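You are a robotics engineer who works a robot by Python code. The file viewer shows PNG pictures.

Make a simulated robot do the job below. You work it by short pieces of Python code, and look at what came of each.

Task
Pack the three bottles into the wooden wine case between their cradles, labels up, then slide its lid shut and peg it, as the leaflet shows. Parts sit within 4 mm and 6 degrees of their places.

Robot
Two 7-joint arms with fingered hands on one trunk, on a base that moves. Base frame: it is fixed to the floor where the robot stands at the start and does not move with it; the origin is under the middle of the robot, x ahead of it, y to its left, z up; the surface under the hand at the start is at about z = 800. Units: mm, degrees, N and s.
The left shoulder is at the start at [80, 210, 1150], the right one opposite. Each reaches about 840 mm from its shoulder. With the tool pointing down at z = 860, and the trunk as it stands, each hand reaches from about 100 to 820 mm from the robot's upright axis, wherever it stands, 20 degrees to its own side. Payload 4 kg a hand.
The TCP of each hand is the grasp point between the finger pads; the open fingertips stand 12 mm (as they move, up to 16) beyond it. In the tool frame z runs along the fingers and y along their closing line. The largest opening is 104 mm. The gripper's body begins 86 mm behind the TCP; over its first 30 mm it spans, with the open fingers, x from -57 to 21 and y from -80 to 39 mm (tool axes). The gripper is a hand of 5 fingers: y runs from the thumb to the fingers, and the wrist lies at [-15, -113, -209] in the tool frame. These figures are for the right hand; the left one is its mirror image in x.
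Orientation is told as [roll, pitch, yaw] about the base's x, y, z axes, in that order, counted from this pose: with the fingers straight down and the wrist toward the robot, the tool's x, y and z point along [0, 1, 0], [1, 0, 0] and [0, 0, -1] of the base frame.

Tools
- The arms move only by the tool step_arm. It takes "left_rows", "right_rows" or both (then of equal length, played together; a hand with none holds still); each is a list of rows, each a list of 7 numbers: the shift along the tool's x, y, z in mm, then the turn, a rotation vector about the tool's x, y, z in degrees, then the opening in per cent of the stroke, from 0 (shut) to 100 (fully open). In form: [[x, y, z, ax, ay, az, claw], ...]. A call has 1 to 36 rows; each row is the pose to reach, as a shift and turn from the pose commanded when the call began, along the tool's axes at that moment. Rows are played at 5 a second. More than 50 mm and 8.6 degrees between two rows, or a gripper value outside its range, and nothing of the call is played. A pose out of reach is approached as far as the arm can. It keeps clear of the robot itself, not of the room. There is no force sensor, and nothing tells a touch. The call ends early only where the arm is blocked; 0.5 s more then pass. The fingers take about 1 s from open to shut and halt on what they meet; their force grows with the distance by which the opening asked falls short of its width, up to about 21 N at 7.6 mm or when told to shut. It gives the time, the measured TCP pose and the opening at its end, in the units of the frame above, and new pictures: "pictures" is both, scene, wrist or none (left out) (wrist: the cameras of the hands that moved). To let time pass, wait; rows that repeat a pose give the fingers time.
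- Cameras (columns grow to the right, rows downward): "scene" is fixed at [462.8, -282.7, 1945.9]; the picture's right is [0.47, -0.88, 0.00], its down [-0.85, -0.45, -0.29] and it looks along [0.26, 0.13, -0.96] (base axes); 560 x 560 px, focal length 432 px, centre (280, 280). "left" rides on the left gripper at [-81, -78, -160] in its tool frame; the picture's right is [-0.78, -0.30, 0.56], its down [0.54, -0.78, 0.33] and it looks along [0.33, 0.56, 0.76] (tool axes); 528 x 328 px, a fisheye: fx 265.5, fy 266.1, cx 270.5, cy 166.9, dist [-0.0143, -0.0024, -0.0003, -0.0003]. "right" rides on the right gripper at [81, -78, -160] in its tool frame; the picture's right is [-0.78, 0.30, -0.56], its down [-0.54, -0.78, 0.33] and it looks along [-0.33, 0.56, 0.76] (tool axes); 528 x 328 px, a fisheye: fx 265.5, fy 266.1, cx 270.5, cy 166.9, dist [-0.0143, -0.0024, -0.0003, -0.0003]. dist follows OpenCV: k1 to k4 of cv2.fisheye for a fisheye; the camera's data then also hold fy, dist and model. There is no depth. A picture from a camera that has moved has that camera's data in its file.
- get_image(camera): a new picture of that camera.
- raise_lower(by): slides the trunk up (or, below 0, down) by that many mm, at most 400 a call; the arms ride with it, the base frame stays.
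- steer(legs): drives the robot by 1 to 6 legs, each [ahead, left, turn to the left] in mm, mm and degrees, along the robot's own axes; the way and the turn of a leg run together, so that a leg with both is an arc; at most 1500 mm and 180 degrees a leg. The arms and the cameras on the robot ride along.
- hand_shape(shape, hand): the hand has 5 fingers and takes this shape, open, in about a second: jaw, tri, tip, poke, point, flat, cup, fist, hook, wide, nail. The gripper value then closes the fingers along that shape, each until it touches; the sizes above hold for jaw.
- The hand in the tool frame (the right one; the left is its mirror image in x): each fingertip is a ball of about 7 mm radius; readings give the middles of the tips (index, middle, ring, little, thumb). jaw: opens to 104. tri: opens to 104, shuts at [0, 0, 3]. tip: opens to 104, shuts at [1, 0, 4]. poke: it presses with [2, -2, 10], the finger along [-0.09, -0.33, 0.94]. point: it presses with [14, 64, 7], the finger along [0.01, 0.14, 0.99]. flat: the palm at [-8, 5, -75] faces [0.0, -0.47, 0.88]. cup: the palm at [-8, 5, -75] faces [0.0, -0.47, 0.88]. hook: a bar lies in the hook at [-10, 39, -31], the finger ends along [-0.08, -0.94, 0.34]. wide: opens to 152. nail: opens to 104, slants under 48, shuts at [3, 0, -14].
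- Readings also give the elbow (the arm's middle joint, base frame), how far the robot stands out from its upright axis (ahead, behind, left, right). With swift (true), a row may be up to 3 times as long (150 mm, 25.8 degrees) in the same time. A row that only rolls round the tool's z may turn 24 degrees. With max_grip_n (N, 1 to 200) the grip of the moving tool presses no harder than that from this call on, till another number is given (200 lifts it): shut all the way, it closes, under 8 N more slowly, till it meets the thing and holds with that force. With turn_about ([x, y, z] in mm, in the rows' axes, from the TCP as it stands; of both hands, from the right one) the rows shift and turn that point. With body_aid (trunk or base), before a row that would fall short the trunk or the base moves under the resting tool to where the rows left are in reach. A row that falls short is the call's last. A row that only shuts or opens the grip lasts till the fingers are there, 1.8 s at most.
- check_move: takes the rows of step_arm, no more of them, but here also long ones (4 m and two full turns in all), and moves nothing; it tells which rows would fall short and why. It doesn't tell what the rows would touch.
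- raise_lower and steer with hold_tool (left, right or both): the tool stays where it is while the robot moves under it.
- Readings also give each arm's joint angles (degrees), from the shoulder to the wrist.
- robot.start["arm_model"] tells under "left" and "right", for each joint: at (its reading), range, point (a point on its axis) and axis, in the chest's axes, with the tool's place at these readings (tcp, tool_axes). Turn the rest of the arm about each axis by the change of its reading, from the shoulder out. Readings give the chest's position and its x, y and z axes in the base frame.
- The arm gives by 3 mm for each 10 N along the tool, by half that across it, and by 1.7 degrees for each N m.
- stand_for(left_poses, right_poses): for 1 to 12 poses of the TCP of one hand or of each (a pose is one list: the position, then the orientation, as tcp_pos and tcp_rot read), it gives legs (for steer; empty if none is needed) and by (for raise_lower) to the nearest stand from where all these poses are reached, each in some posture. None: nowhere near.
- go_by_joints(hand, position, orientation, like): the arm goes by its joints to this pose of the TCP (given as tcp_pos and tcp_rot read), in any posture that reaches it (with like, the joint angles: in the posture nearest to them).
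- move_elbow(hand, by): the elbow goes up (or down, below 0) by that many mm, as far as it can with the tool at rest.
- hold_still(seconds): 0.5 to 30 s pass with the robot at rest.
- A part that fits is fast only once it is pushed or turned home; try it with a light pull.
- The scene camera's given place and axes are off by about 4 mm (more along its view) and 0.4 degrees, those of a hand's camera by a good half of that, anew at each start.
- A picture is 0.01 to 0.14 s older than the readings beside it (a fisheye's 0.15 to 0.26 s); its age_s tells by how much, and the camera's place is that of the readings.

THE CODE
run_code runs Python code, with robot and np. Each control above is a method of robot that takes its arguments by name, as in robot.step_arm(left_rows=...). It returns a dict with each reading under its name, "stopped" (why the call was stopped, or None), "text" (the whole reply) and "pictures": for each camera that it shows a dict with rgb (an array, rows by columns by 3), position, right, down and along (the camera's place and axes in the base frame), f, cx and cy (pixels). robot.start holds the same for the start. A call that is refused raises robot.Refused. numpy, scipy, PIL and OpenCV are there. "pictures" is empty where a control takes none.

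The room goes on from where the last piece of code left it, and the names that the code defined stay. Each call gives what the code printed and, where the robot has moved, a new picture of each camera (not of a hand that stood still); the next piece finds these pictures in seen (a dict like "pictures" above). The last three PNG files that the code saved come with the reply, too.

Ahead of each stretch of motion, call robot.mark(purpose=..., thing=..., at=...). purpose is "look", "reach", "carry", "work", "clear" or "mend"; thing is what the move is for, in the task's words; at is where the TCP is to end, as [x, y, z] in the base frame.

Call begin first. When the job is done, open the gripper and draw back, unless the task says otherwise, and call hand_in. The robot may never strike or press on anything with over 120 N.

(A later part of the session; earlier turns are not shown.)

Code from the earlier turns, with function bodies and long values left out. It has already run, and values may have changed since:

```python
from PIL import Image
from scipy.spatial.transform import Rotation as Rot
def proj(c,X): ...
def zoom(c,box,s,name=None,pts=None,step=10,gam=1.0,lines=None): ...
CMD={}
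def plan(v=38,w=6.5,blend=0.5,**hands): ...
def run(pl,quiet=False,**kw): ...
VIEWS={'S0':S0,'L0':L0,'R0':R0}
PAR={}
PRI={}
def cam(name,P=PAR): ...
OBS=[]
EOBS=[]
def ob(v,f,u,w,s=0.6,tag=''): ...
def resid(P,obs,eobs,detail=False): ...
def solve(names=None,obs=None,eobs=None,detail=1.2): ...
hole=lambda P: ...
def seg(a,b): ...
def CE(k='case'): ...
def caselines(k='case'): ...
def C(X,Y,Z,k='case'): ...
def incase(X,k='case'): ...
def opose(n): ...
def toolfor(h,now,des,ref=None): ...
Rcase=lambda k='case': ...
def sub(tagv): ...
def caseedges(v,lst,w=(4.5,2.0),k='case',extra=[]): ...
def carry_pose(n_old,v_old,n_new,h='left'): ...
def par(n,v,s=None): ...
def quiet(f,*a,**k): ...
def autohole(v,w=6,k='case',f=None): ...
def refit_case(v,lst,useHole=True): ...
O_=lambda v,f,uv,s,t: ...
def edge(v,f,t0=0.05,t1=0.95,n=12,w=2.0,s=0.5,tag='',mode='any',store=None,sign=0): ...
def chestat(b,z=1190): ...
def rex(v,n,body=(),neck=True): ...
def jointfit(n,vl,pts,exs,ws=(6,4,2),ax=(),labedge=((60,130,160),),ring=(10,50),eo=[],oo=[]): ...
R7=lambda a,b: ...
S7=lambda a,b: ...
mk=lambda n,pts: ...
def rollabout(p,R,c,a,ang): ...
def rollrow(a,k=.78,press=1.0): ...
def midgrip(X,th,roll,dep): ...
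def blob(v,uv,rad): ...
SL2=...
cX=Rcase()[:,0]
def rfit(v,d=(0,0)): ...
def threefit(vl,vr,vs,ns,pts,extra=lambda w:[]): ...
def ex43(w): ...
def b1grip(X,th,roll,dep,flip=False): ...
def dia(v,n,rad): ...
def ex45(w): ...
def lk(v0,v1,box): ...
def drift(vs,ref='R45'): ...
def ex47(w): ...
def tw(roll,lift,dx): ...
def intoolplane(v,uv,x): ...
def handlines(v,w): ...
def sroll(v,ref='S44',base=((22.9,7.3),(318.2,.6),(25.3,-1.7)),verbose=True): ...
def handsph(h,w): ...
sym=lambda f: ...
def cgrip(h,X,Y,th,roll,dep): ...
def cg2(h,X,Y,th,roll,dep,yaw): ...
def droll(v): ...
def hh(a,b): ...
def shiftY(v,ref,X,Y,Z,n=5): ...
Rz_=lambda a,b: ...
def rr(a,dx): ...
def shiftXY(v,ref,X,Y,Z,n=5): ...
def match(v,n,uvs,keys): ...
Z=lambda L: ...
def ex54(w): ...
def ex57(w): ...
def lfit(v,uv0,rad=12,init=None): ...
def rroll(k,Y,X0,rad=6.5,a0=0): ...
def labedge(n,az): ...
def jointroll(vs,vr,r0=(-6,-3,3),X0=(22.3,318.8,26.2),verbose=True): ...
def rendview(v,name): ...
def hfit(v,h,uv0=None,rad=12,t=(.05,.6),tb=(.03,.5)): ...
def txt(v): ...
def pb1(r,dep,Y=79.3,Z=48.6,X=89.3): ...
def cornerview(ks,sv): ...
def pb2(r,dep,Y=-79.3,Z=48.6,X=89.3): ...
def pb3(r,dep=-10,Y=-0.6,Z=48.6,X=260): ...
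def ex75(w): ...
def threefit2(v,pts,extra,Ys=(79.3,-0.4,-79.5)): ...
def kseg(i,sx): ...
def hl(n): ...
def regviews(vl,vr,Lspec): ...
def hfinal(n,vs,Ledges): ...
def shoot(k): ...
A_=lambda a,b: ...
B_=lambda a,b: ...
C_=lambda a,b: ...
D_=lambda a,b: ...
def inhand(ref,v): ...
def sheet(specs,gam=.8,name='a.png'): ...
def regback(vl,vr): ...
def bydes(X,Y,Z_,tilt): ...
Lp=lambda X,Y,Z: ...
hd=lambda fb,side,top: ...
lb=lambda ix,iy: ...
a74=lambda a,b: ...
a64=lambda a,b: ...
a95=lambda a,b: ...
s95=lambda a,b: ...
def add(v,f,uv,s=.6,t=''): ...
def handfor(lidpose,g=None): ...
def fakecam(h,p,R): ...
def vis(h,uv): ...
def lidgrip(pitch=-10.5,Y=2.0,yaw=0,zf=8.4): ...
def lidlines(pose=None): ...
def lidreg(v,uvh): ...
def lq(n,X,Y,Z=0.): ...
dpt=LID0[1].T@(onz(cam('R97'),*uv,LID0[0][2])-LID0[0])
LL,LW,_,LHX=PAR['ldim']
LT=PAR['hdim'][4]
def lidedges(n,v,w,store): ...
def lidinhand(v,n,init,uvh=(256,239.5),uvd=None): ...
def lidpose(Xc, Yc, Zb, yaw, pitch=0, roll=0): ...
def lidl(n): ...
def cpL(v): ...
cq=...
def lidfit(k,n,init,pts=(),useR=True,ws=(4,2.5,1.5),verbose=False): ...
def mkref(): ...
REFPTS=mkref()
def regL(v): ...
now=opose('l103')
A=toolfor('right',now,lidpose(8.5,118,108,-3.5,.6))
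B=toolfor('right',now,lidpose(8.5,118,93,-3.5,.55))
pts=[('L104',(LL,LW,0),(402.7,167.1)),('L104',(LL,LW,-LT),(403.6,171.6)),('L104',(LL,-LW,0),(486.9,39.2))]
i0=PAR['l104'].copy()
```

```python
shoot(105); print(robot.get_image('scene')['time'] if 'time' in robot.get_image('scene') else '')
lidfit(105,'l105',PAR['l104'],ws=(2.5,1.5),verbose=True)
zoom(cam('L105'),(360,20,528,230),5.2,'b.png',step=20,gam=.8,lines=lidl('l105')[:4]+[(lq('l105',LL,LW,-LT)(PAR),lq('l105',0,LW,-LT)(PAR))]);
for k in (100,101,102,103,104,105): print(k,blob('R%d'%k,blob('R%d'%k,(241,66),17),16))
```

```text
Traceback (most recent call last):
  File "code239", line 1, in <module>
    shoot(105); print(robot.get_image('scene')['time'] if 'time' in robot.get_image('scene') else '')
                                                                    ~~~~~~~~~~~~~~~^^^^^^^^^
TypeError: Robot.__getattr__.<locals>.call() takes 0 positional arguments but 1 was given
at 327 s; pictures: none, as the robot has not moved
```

```python
lidfit(105,'l105',PAR['l104'],ws=(2.5,1.5),verbose=True)
zoom(cam('L105'),(360,20,528,230),5.2,'b.png',step=20,gam=.8,lines=lidl('l105')[:4]+[(lq('l105',LL,LW,-LT)(PAR),lq('l105',0,LW,-LT)(PAR))]);
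for k in (100,101,102,103,104,105): print(k,np.round(blob('R%d'%k,blob('R%d'%k,(241,66),17),16),1))
```

```text
regL 4 [-1.49  0.13 -0.58  0.06  0.14 -0.07]
S105 sL edge mean 0.04 sd 0.12 n 12
S105 sR edge mean 0.22 sd 0.12 n 12
S105 sF1 edge mean -0.04 sd 0.06 n 12
S105 sF2 edge mean 0.15 sd 0.04 n 12
L105 lB1 edge mean -0.70 sd 0.48 n 9
L105 lB2 edge mean 0.48 sd 0.31 n 12
L105 lLb edge mean -0.07 sd 0.22 n 12
L105 lLt edge mean 0.42 sd 0.23 n 12
L105 lR edge mean -0.08 sd 0.05 n 10
R105 rL edge mean 0.05 sd 0.14 n 12
R105 rF edge mean -0.01 sd 0.17 n 12
rms 0.46 euler [ 0.3   0.1  -5.55] sd [0.26 0.42 1.21 0.12 0.26 0.1 ] vR [-0.6   1.   -0.14  0.06  0.04 -0.15]
BL [ 12.06 108.23  95.2 ]  BR [ -12.75 -147.31   93.87]  FL [-311.93  139.69   95.75]  FR [-336.75 -115.85   94.43]  
100 [241.4  65.7]
101 [241.4  65.7]
102 [241.4  65.7]
103 [239.4  66. ]
104 [243.9  67. ]
105 [243.9  67. ]
at 327 s; pictures: b.png
```

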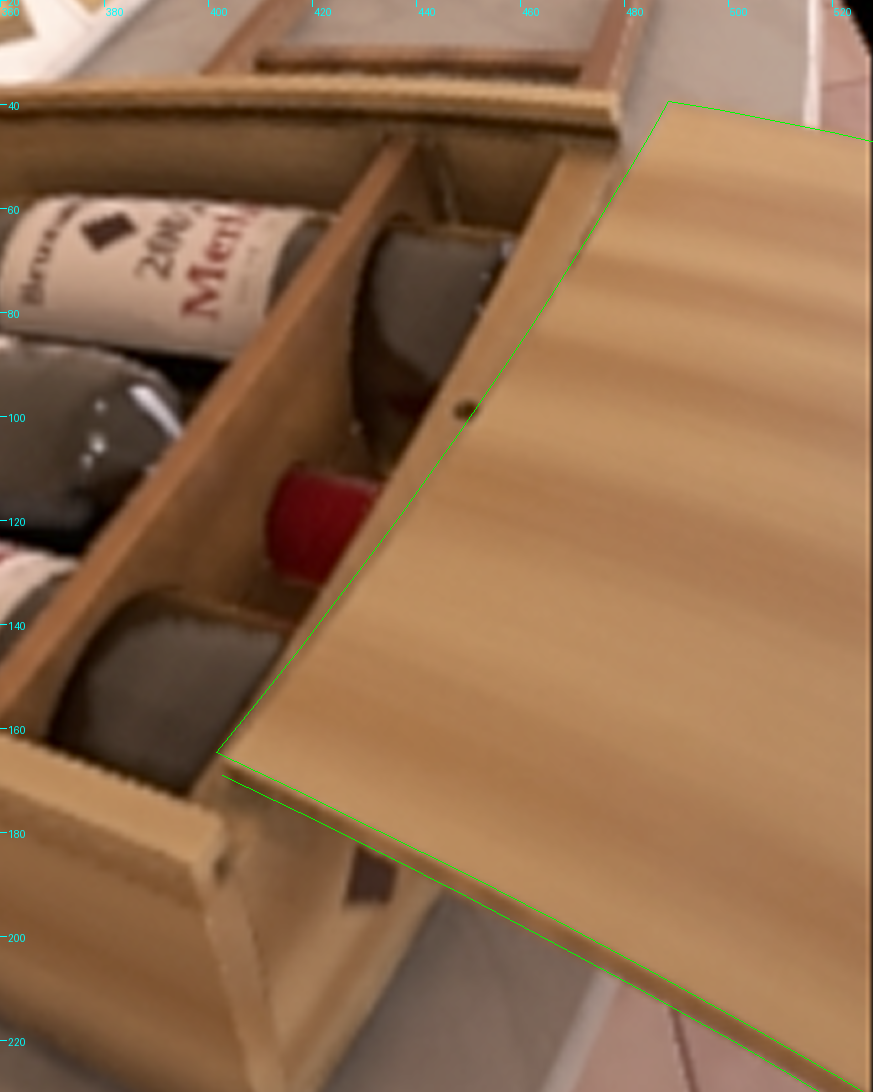

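```python
PAR['l105']=(PAR['l105']+PAR['l104'])/2; now=opose('l105'); eu=Rot.from_matrix(Rcase().T@now[1]).as_euler('xyz',degrees=True); zb=incase(lq('l105',LL,LW,-LT)(PAR))[2]; print(eu,zb)
A=toolfor('right',now,lidpose(10.5,121,zb,-4.3,eu[1],eu[0])); B=toolfor('right',now,lidpose(9.5,131.5,zb,-3.2,eu[1],eu[0]))
robot.mark(purpose='work',thing='lid',at=list(map(float,handfor((C(0,0,101),Rcase()))[0])))
run(plan(right=[A+(0,6),B+(0,4)],w=1,blend=.4))
shoot(106); carry_pose('l105','R105','l106','right')
cq=sheet([('L106',380,155,50),('L106',455,20,50),('S106',185,280,40),('S106',260,345,40),('R106',215,0,50),('R106',320,75,50)])
```

```text
[ 0.21  0.29 -5.45] 94.76849986693719
t 328.7 stopped None base [-74.6, 40.4, -8.8] chest [-68.8, 43.6, 1188.8]
right [289.5 -35.6 910.8] [0.7, -11.4, -9.3] w 43.6 | meas-cmd [-1.9   3.65  3.19] [0.3  0.02 0.26] 
   q [24.5, 20.1, -86.0, 126.1, -23.5, -103.1, 55.5] elbow [50.9, -246.0, 909.0]
at 329 s; pictures: scene, right, a.png
```

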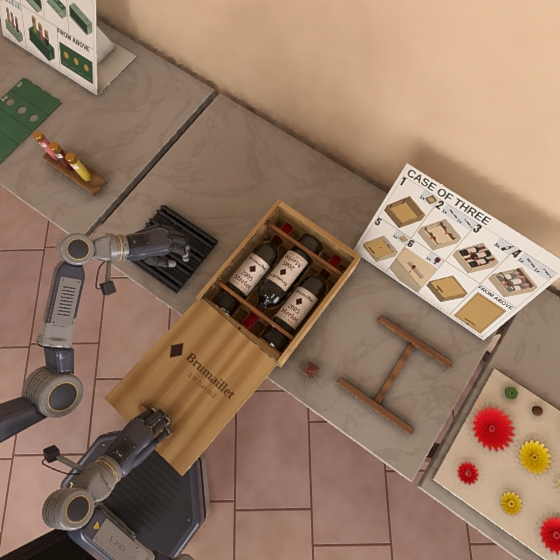

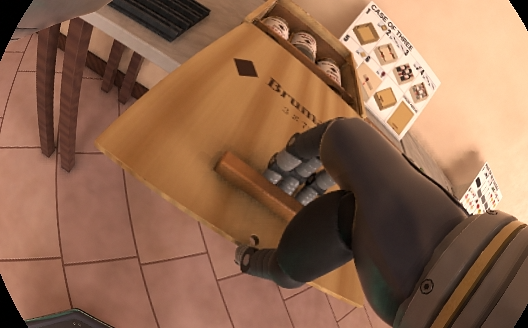

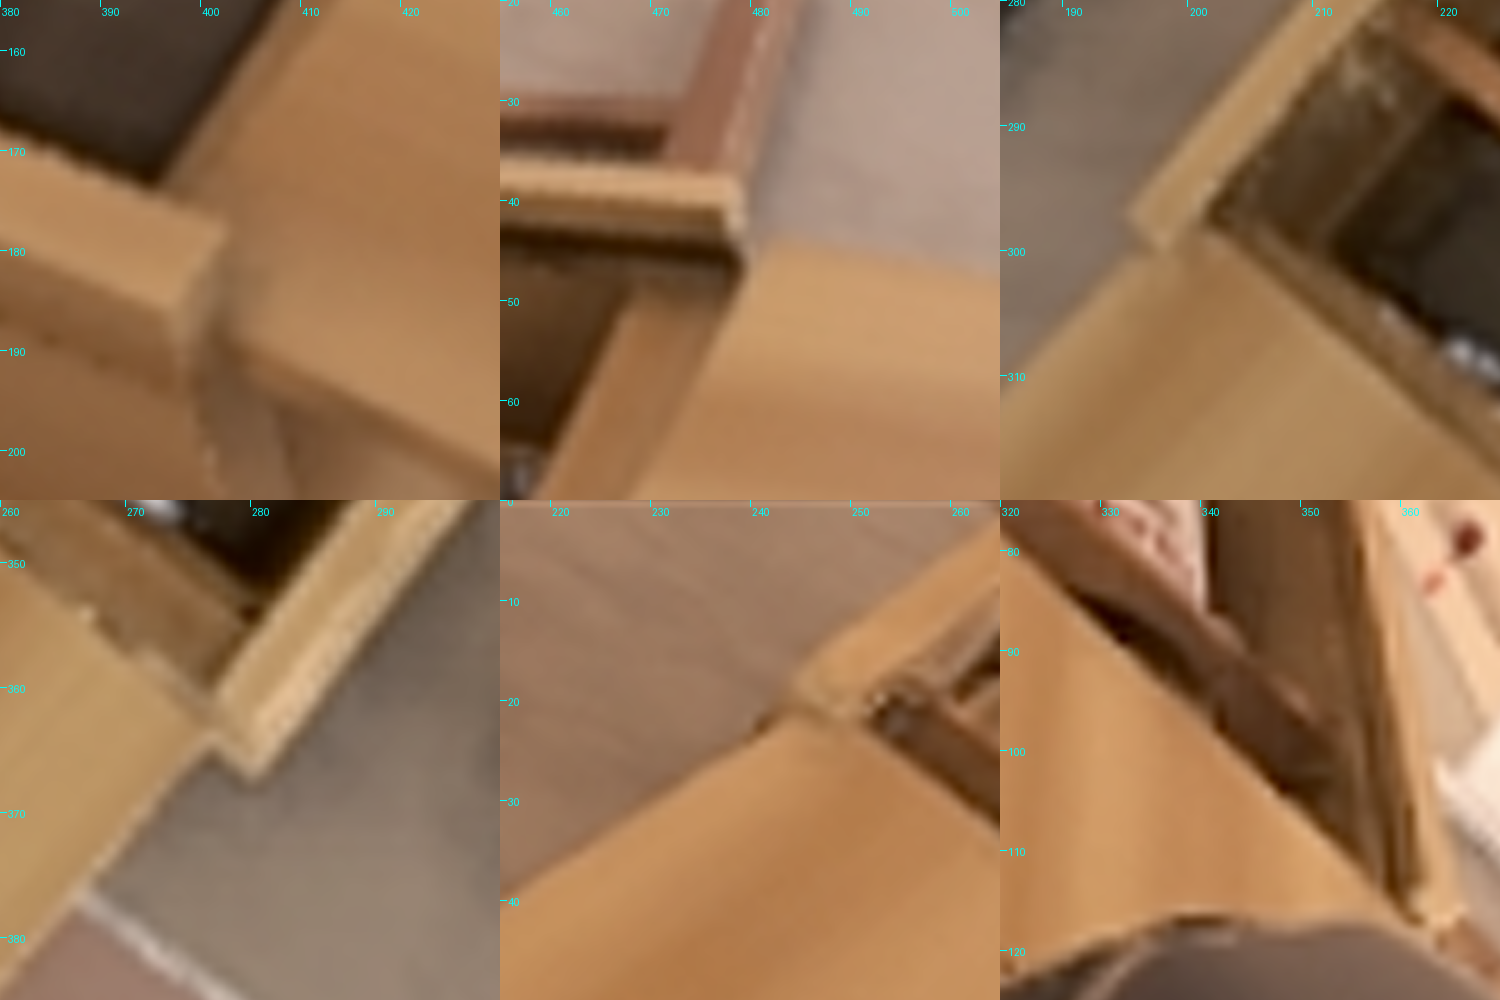

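```python
pts=[('L106',(LL,-LW,0),cq[1](763,238))]
lidfit(106,'l106',PAR['l106'],pts,ws=(3,2,1.5),verbose=True)
zoom(cam('L106'),(360,20,528,230),5.2,'b.png',step=20,gam=.8,lines=lidl('l106')[:4]+[(lq('l106',LL,LW,-LT)(PAR),lq('l106',0,LW,-LT)(PAR))]); droll('S106')
```

```text
regL 2 [-0.97 -0.12 -0.66  0.06  0.15 -0.03]
L106 c [ 0.84 -0.14]
S106 sL edge mean 0.12 sd 0.26 n 12
S106 sR edge mean 0.36 sd 0.13 n 12
S106 sF1 edge mean 0.02 sd 0.05 n 12
S106 sF2 edge mean 0.26 sd 0.10 n 12
L106 lB1 edge mean -0.89 sd 0.27 n 10
L106 lB2 edge mean 0.57 sd 0.39 n 11
L106 lLb edge mean 0.01 sd 0.32 n 12
L106 lLt edge mean 0.53 sd 0.26 n 11
L106 lR edge mean -0.10 sd 0.07 n 11
R106 rL edge mean -0.03 sd 0.08 n 12
R106 rF edge mean 0.04 sd 0.28 n 12
rms 0.61 euler [ 0.26 -0.42 -3.74] sd [0.25 0.39 1.19 0.12 0.25 0.1 ] vR [ 1.3  -0.   -0.48  0.06  0.06 -0.1 ]
BL [ 11.47 128.25  96.74]  BR [  -5.28 -127.94   95.59]  FL [-313.35  149.5    94.36]  FR [-330.11 -106.69   93.21]  
S106 | X 23.1 roll -10.6 (39/166) | X 319.2 roll   8.6 (33/160) | X 26.1 roll   9.1 (36/161)
at 329 s; pictures: b.png
```

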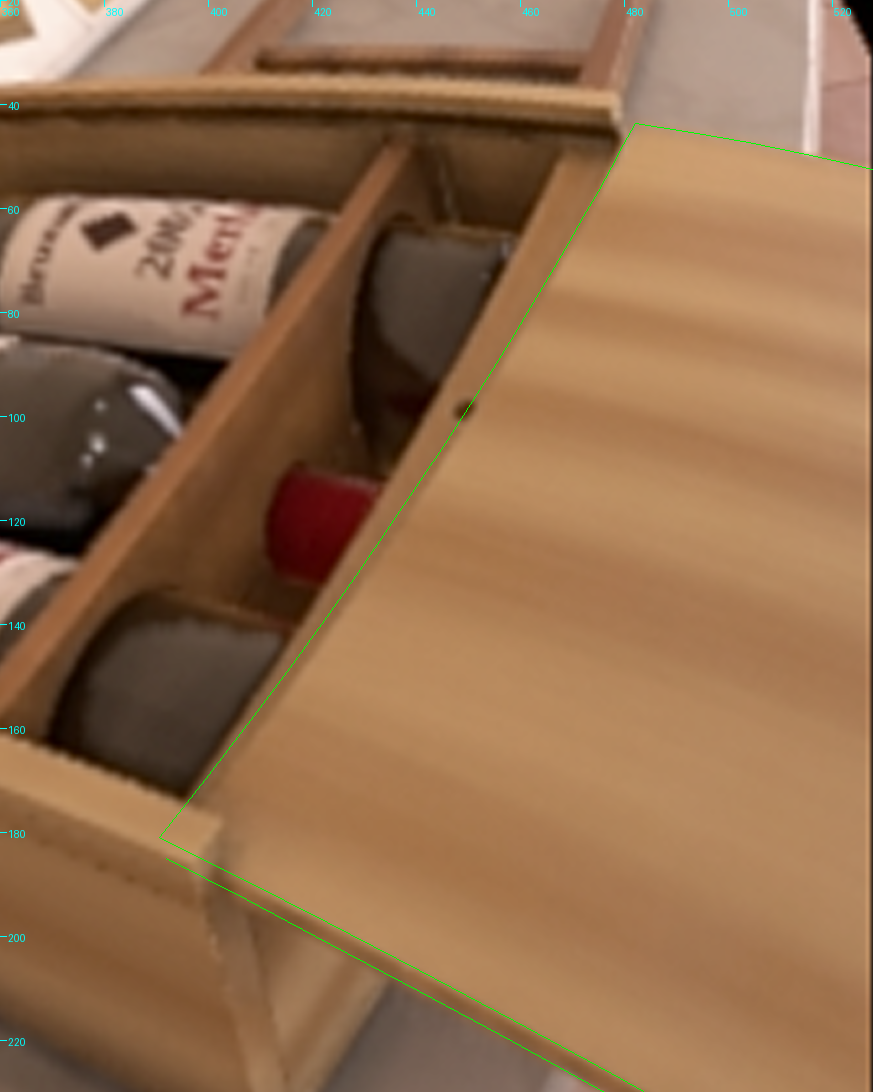

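```python
now=opose('l106'); eu=Rot.from_matrix(Rcase().T@now[1]).as_euler('xyz',degrees=True); bl_=incase(lq('l106',LL,LW,-LT)(PAR)); zb=bl_[2]
mv=lambda X,Y,yaw:toolfor('right',now,lidpose(X,Y,zb,yaw,eu[1],eu[0]))
run(plan(right=[mv(11.8,129,-2.2)+(0,4),mv(13,129,-.8)+(0,4),mv(20,128.9,-.1)+(0,6),mv(38,128.8,0)+(0,9)],w=1,blend=.4))
shoot(107); droll('S107')
cq=sheet([('L107',360,140,70),('L107',440,20,60),('S107',185,270,50),('S107',260,330,50),('R107',215,0,60),('R107',310,60,70)])
```

```text
t 331.1 stopped None base [-74.6, 40.4, -8.8] chest [-69.7, 45.1, 1189.0]
right [316.4 -56.5 910.5] [0.9, -10.8, -5.9] w 43.0 | meas-cmd [-5.83  7.23  2.89] [ 0.55  0.62 -0.05] 
   q [34.0, 22.3, -84.9, 125.3, -14.2, -95.3, 48.9] elbow [44.7, -265.9, 910.4]
S107 | X 22.7 roll  31.4 (41/50) | X 326.3 roll  -2.6 (33/157) | X 36.0 roll  -3.9 (32/151)
at 331 s; pictures: scene, right, a.png
```

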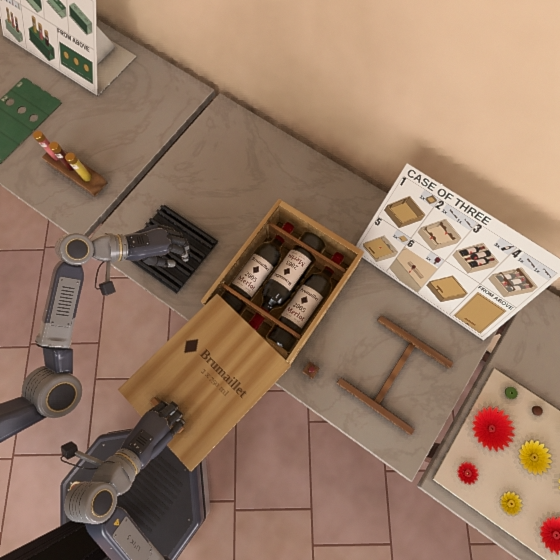

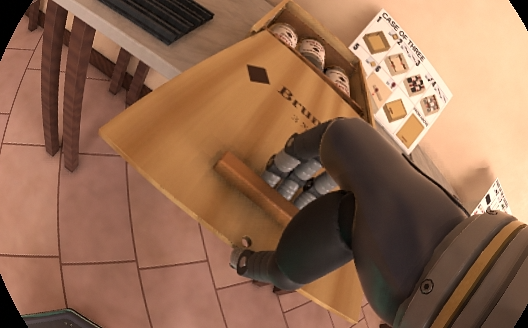

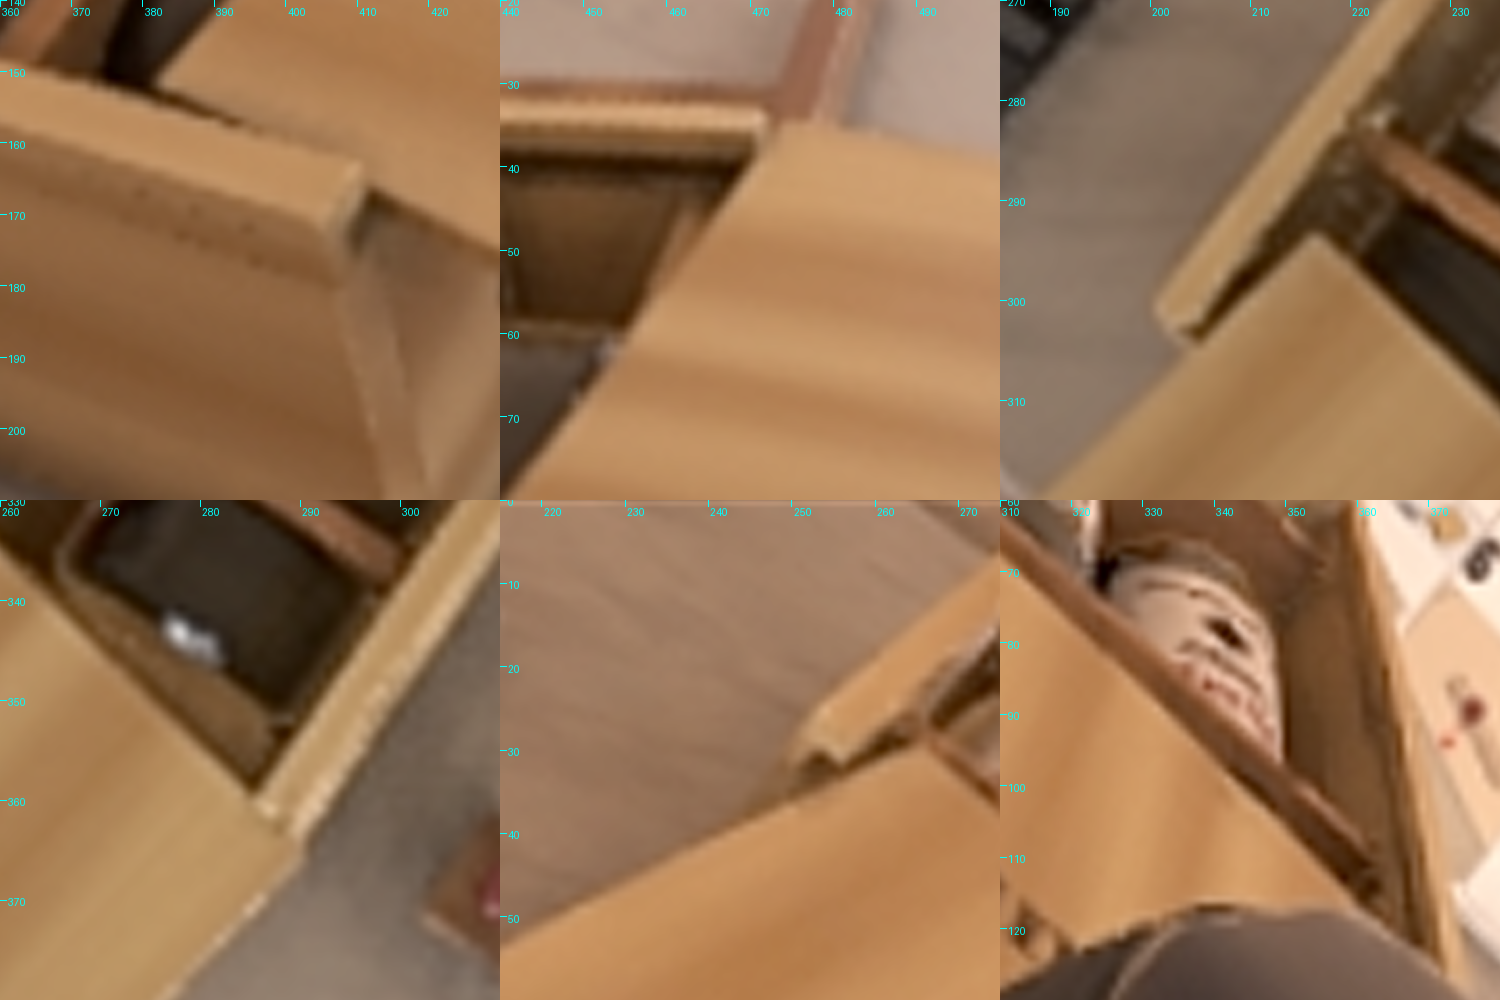

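```python
p,R,_=CMD['right']
robot.mark(purpose='mend',thing='lid',at=list(map(float,p-cX*7)))
run({'right':[(p-cX*3,R,0),(p-cX*6.5,R,0),(p-cX*7,R,0)]})
shoot(108)
W=Image.new('RGB',(1500,750))
for i,k in enumerate(('S106','S108')): W.paste(zoom(cam(k),(180,150,420,390),3.125,step=20,lines=caselines()),(750*i,0))
W.save('a.png')
print('leaflet',lk('S106','S108',(375,190,470,260)),lk('S106','S108',(365,235,395,262)),'peg',lk('S106','S108',(300,360,322,380)))
zoom(cam('L108'),(200,0,528,280),3.6,'b.png',step=20,gam=.8,lines=caselines());
```

```text
t 331.7 stopped None base [-74.5, 40.3, -8.8] chest [-68.8, 44.2, 1189.5]
right [313.2 -57.6 910.4] [0.8, -11.1, -6.1] w 42.5 | meas-cmd [-2.13  4.99  2.79] [ 0.43  0.33 -0.27] 
   q [35.9, 22.1, -87.6, 126.0, -15.3, -95.6, 49.5] elbow [41.0, -268.7, 910.8]
leaflet (array([ 0., -0.], dtype=float32), 0.9997713310639766) (array([-0.05, -0.04], dtype=float32), 0.9967359865136547) peg (array([-0.32, -0.26], dtype=float32), 0.991511756136608)
at 332 s; pictures: scene, right, a.png, b.png
```

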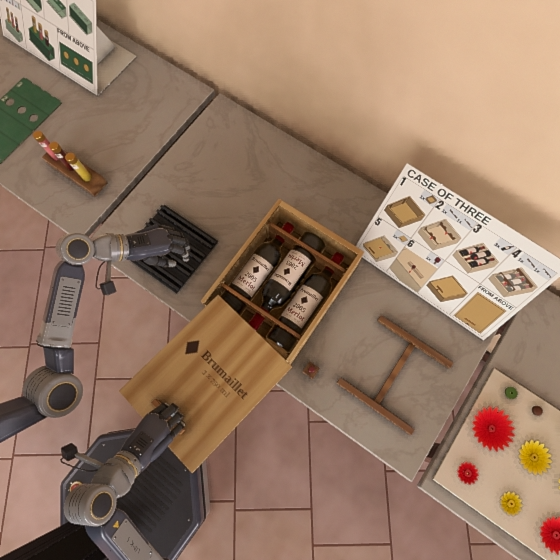

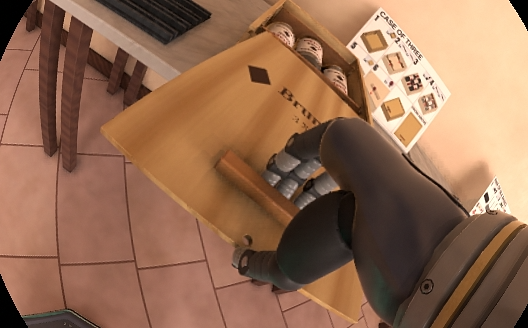

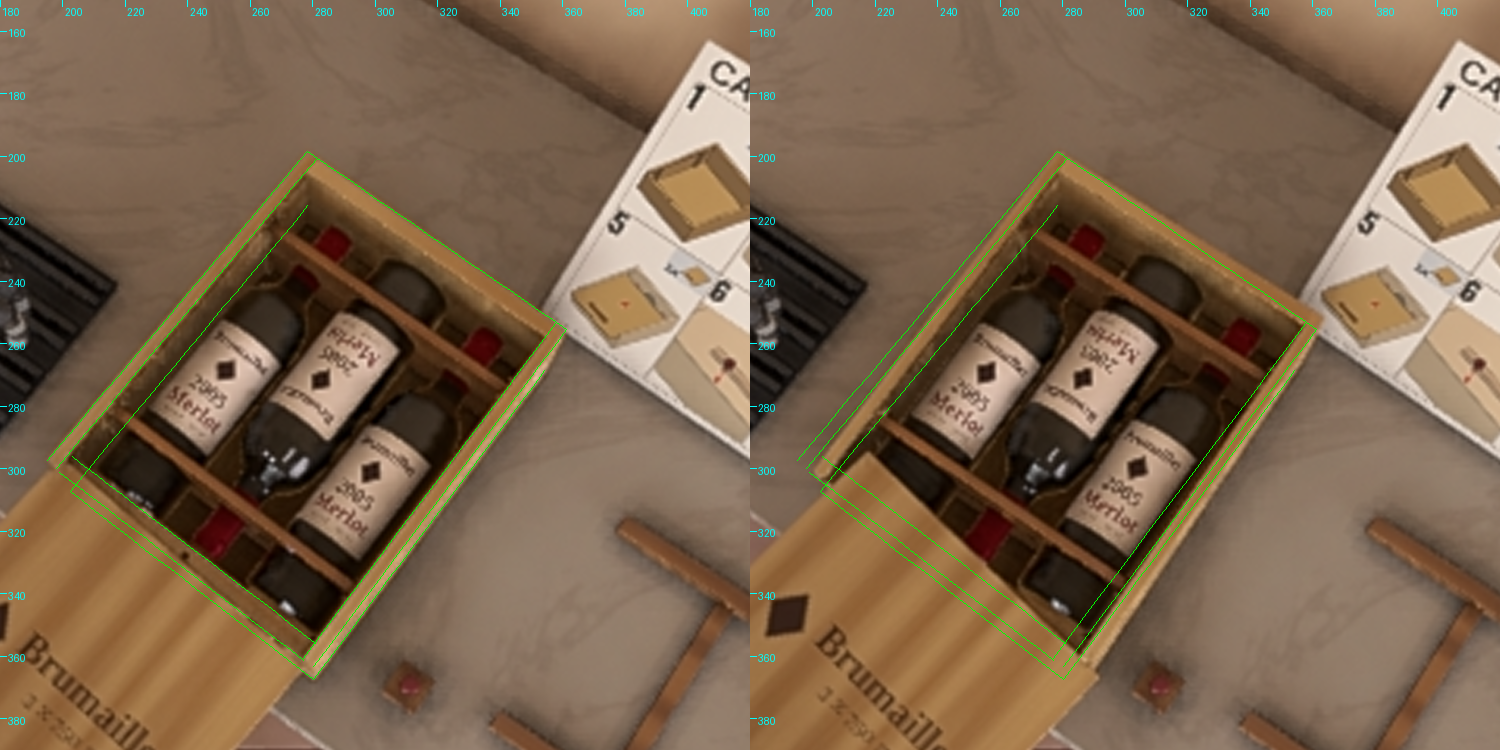

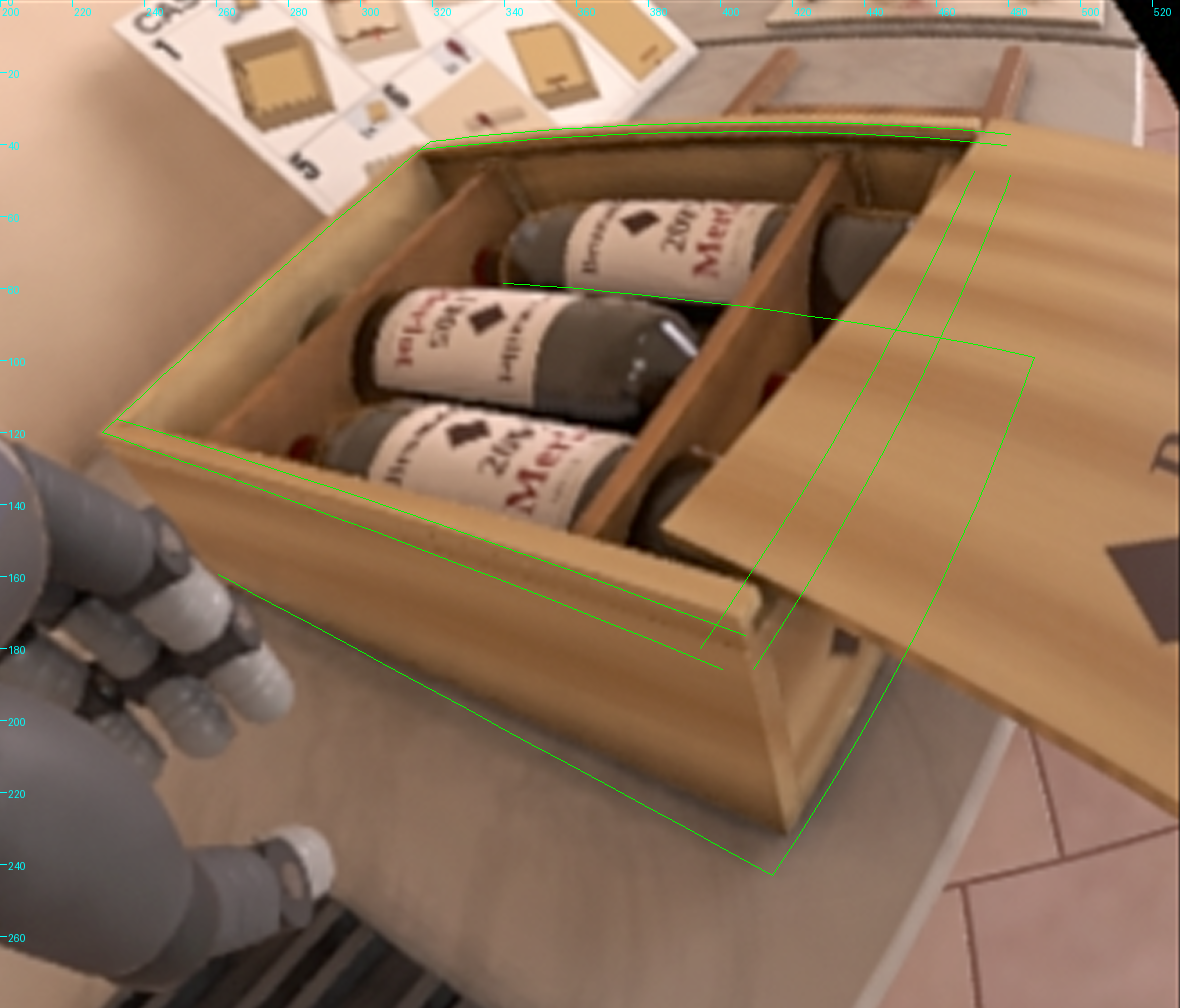

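```python
import inspect
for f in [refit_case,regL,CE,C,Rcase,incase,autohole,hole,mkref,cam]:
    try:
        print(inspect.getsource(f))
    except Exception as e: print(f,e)
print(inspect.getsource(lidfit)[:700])
print(SL2)
zoom(cam('S108'),(170,170,400,440),4.0,name='a.png',gam=.8,lines=caselines())
zoom(cam('L108'),(0,0,528,328),2.8,name='b.png',gam=.8,step=20)
zoom(cam('R108'),(0,0,528,328),2.8,name='c.png',gam=.8,step=20)
```

```text
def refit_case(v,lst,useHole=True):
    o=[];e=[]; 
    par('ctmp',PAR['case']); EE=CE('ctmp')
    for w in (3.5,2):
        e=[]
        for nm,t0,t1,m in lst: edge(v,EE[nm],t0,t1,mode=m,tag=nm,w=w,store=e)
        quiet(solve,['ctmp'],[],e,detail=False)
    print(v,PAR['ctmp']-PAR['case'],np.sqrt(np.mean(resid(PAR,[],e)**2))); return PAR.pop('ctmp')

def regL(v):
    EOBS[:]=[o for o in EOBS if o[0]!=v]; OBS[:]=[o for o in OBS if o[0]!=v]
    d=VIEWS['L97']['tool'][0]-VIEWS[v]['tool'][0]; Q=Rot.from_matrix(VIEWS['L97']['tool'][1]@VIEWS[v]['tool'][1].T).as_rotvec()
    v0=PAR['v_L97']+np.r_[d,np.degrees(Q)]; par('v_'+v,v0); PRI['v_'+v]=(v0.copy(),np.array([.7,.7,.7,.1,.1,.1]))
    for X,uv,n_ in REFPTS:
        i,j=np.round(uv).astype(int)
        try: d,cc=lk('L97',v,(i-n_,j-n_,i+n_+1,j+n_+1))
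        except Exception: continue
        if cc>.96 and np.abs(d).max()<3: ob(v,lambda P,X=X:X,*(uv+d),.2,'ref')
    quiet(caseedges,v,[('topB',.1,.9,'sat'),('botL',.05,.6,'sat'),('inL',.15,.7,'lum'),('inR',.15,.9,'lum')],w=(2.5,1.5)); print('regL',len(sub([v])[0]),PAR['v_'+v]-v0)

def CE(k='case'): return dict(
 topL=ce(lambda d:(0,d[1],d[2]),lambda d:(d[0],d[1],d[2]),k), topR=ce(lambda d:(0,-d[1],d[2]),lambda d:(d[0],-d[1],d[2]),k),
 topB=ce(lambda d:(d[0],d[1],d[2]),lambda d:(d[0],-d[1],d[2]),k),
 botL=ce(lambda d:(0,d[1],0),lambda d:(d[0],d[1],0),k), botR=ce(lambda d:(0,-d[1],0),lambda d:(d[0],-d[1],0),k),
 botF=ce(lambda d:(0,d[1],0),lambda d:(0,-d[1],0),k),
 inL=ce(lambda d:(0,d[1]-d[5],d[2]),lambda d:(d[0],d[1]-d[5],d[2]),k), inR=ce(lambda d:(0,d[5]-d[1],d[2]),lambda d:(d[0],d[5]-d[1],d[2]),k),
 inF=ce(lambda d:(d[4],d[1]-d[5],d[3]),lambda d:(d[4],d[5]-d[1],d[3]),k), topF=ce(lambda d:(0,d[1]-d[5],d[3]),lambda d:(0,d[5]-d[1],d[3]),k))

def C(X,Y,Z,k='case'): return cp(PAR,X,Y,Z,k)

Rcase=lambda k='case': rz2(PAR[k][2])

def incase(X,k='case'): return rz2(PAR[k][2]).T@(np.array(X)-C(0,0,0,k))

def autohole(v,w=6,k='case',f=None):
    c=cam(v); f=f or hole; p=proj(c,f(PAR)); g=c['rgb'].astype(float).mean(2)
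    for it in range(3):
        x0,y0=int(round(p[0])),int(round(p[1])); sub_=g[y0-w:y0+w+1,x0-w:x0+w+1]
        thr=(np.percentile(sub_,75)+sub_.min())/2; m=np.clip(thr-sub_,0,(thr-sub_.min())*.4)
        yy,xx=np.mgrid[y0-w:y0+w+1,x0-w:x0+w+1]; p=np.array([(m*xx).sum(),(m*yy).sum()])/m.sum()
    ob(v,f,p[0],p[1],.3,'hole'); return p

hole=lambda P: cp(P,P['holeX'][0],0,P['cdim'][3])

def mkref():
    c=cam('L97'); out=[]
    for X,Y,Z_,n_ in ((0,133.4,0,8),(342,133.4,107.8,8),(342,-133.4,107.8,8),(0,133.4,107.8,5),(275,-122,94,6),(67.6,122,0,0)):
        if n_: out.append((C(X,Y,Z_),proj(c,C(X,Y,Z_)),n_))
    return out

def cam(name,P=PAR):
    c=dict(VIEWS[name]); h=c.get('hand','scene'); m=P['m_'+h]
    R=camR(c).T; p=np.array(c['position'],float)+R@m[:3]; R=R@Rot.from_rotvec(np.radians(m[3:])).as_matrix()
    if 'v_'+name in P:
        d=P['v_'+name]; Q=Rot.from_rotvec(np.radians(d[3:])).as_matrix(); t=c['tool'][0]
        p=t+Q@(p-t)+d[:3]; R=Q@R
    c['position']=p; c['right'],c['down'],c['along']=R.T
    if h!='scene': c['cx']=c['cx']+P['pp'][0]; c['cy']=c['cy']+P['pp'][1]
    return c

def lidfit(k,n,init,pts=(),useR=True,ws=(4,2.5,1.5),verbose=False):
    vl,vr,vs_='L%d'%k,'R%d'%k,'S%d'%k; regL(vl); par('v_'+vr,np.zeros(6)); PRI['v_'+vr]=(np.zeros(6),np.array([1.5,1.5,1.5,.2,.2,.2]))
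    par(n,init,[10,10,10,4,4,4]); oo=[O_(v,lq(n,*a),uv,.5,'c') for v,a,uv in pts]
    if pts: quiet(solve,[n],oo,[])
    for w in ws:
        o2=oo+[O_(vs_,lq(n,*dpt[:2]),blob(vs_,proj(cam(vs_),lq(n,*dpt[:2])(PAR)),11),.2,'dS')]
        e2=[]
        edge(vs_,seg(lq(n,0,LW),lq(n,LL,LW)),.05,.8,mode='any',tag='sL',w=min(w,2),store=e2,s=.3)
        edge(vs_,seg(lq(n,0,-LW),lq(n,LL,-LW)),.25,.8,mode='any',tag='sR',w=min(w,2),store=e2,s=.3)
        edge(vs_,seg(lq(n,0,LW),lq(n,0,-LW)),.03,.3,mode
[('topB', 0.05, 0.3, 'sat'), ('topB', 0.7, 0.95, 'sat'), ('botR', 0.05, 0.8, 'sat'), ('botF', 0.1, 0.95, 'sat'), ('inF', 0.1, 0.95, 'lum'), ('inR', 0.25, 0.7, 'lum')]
at 332 s; pictures: a.png, b.png, c.png
```

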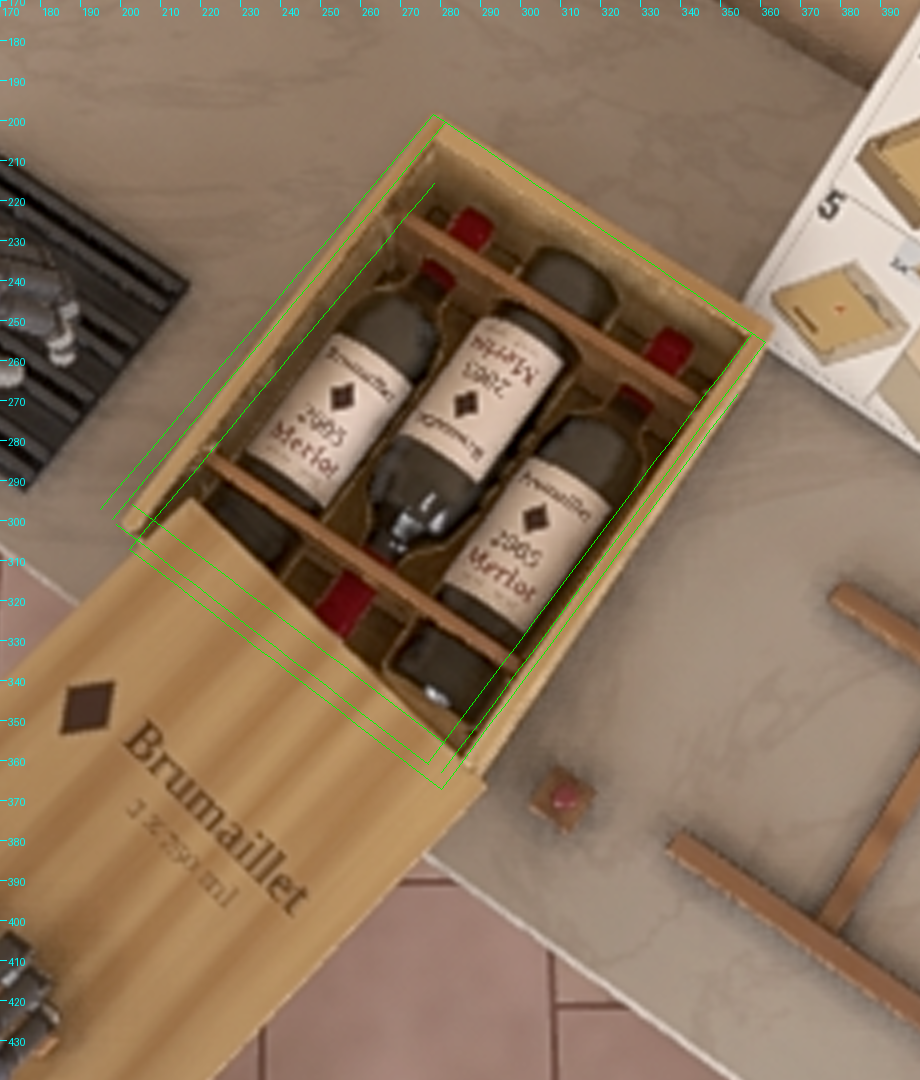

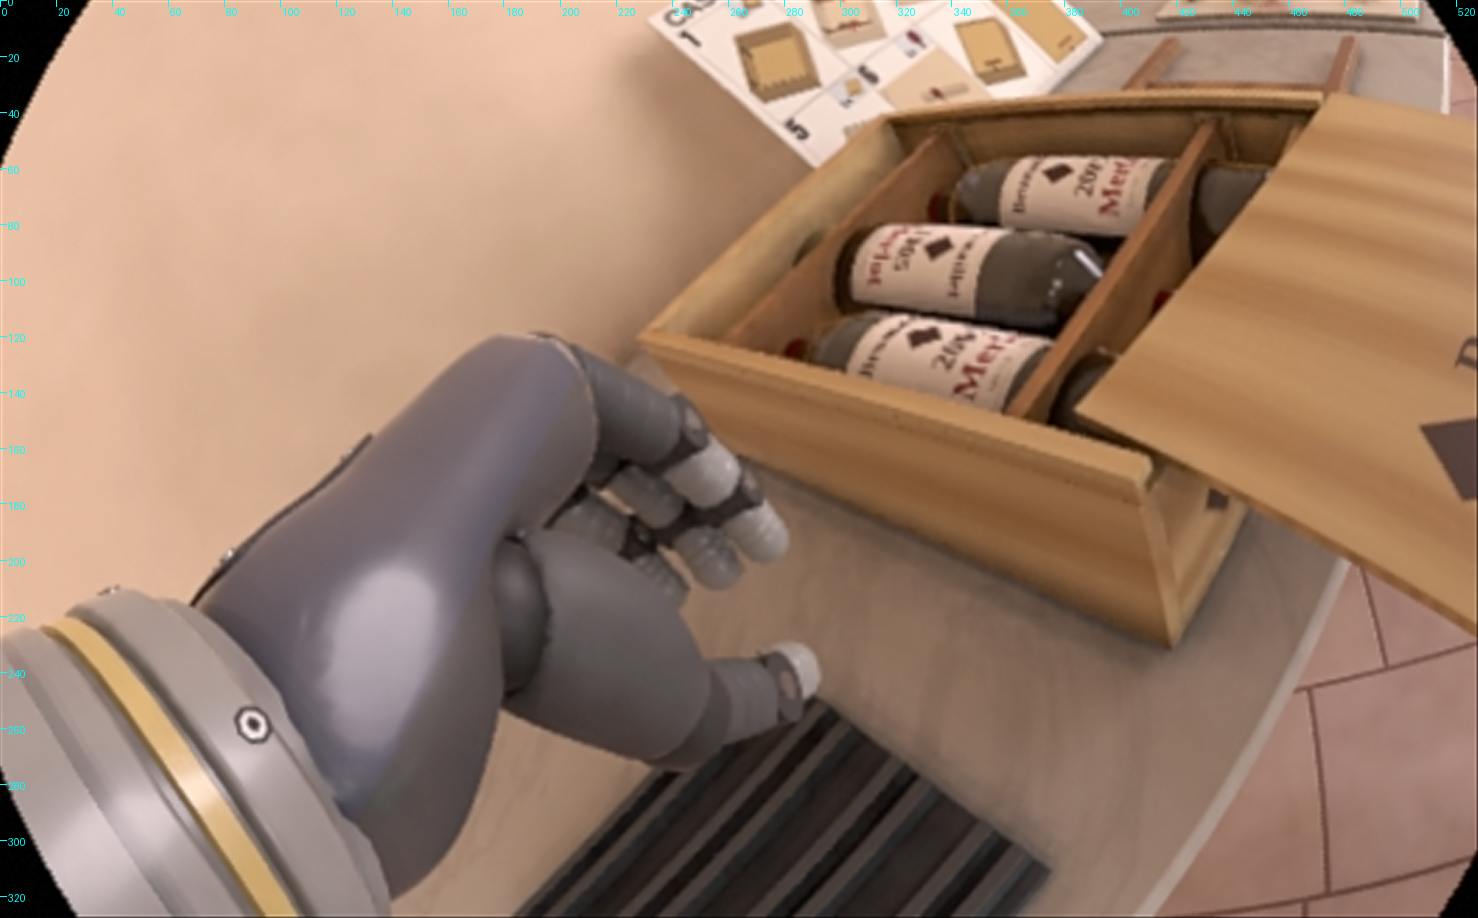

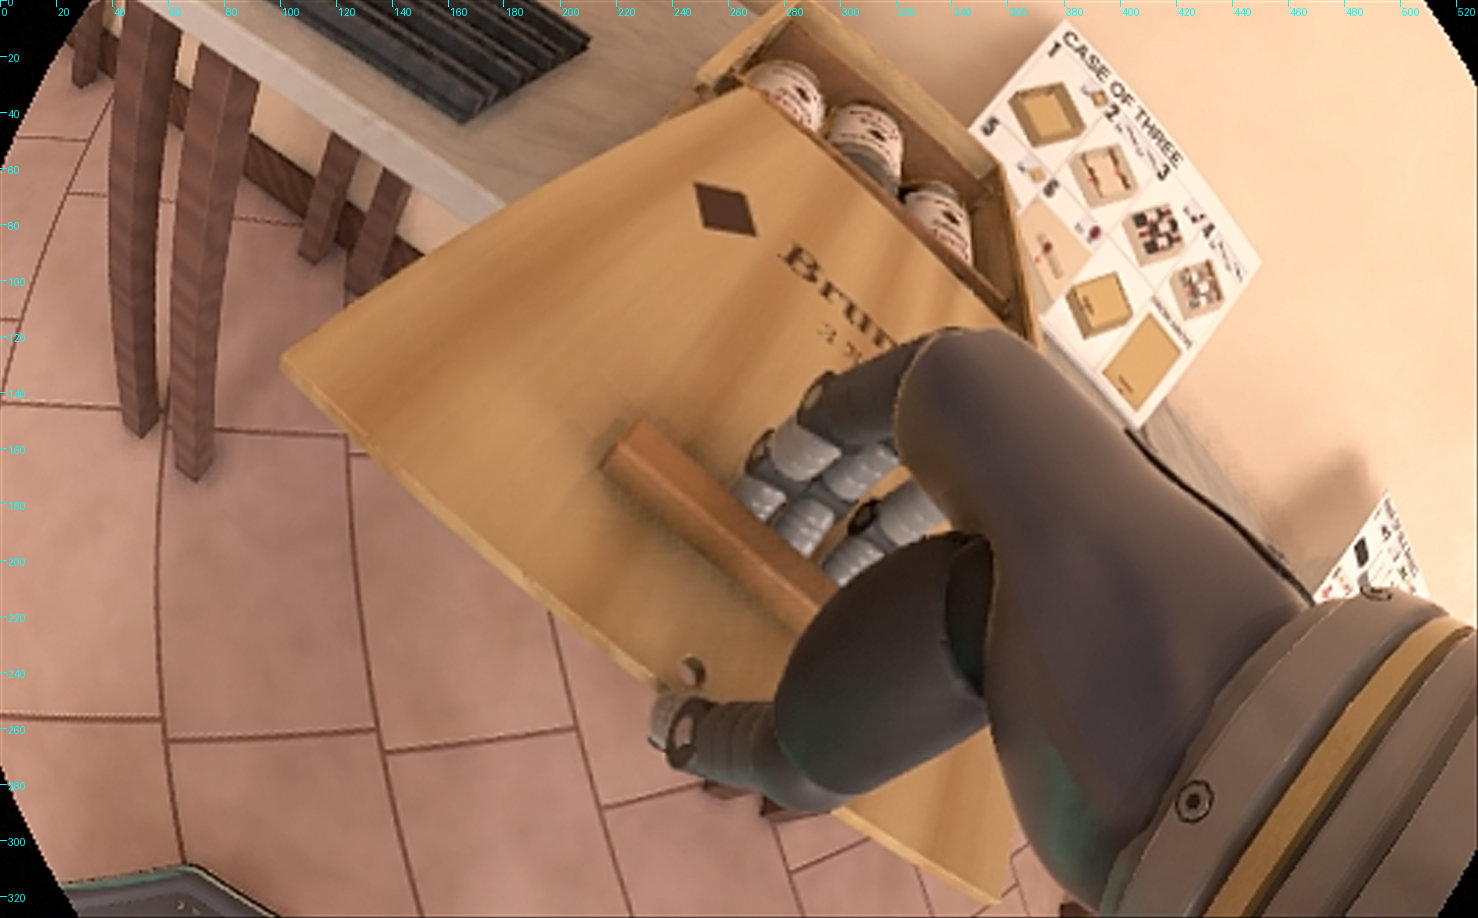

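```python
print(PAR['cdim'],PAR['v_L97'],VIEWS['L97']['tool'][0],VIEWS['L108']['tool'][0])
for box in [(240,0,330,30),(260,260,380,320),(400,12,500,30),(480,210,520,280)]:
    print(box,lk('L97','L108',box))
print([k for k in PAR if k.startswith('v_L10')], 'v_S108' in PAR)
case_old=PAR['case'].copy()
d=VIEWS['L97']['tool'][0]-VIEWS['L108']['tool'][0]; Q=Rot.from_matrix(VIEWS['L97']['tool'][1]@VIEWS['L108']['tool'][1].T).as_rotvec()
v0=PAR['v_L97']+np.r_[d,np.degrees(Q)]; par('v_L108',v0)
par('ctmp',case_old+[8,-13,2.5],[10,10,3]); EE=CE('ctmp')
for w in (3.5,2.5,1.5):
    e=[]
    for nm,t0,t1,m in [('topB', 0.05, 0.9, 'sat'),('topL',.05,.9,'sat'),('topR',.05,.9,'sat'),('inR', 0.25, 0.7, 'lum')]: edge('S108',EE[nm],t0,t1,mode=m,tag=nm,w=w,store=e)
    for nm,t0,t1,m in [('topB',.1,.9,'sat'),('botL',.05,.6,'sat'),('inL',.15,.7,'lum'),('inR',.15,.9,'lum')]: edge('L108',EE[nm],t0,t1,mode=m,tag=nm,w=w*2,store=e)
    solve(['ctmp'],[],e,detail=.3)
    print(PAR['ctmp'])
zoom(cam('S108'),(170,170,400,440),4.0,name='a.png',gam=.8,lines=caselines('ctmp'))
zoom(cam('L108'),(220,0,528,260),4.5,name='b.png',gam=.8,step=20,lines=caselines('ctmp'))
```

```text
[342.12 133.38 107.82  94.81  16.03  10.14] [-0.7  -0.64  0.21  0.07 -0.07  0.01] [658.6  99.2 952. ] [659.2 100.8 952. ]
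(240, 0, 330, 30) (array([ 0.25, -0.09], dtype=float32), 0.9915550573949273)
(260, 260, 380, 320) (array([ 0.25, -0.68], dtype=float32), 0.9980805401882921)
(400, 12, 500, 30) (array([-8.04,  5.4 ], dtype=float32), 0.24931279341385143)
(480, 210, 520, 280) (array([ -4.22, -12.09], dtype=float32), 0.30027177237787933)
['v_L10', 'v_L103', 'v_L104', 'v_L105', 'v_L106'] False
S108 topB edge mean 0.21 sd 0.12 n 12
S108 topL edge mean -0.22 sd 0.10 n 12
S108 topR edge mean -0.89 sd 3.02 n 12
S108 inR edge mean -0.15 sd 0.10 n 12
L108 topB edge mean -0.40 sd 0.16 n 12
L108 botL edge mean 0.68 sd 0.13 n 12
L108 inL edge mean -2.47 sd 3.65 n 12
L108 inR edge mean 0.09 sd 1.27 n 12
rms 1.586062071289301
[ 584.14 -120.18   -6.88]
S108 topB edge mean 0.22 sd 0.09 n 12
S108 topL edge mean -0.60 sd 0.07 n 12
S108 topR edge mean 1.26 sd 0.21 n 12
S108 inR edge mean -0.58 sd 0.09 n 12
L108 topB edge mean -0.42 sd 0.17 n 12
L108 botL edge mean -0.10 sd 0.11 n 12
L108 inL edge mean 0.25 sd 0.78 n 12
L108 inR edge mean 0.08 sd 0.80 n 12
rms 0.7521288435618897
[ 584.   -121.36   -6.84]
S108 topB edge mean 0.21 sd 0.09 n 12
S108 topL edge mean -0.63 sd 0.08 n 12
S108 topR edge mean 1.15 sd 0.17 n 11
S108 inR edge mean -0.60 sd 0.10 n 12
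L108 topB edge mean -0.40 sd 0.17 n 12
L108 botL edge mean -0.14 sd 0.12 n 12
L108 inL edge mean 0.44 sd 1.05 n 12
L108 inR edge mean 0.06 sd 0.82 n 12
rms 0.7860656216438682
[ 584.   -121.41   -6.85]
at 332 s; pictures: a.png, b.png
```

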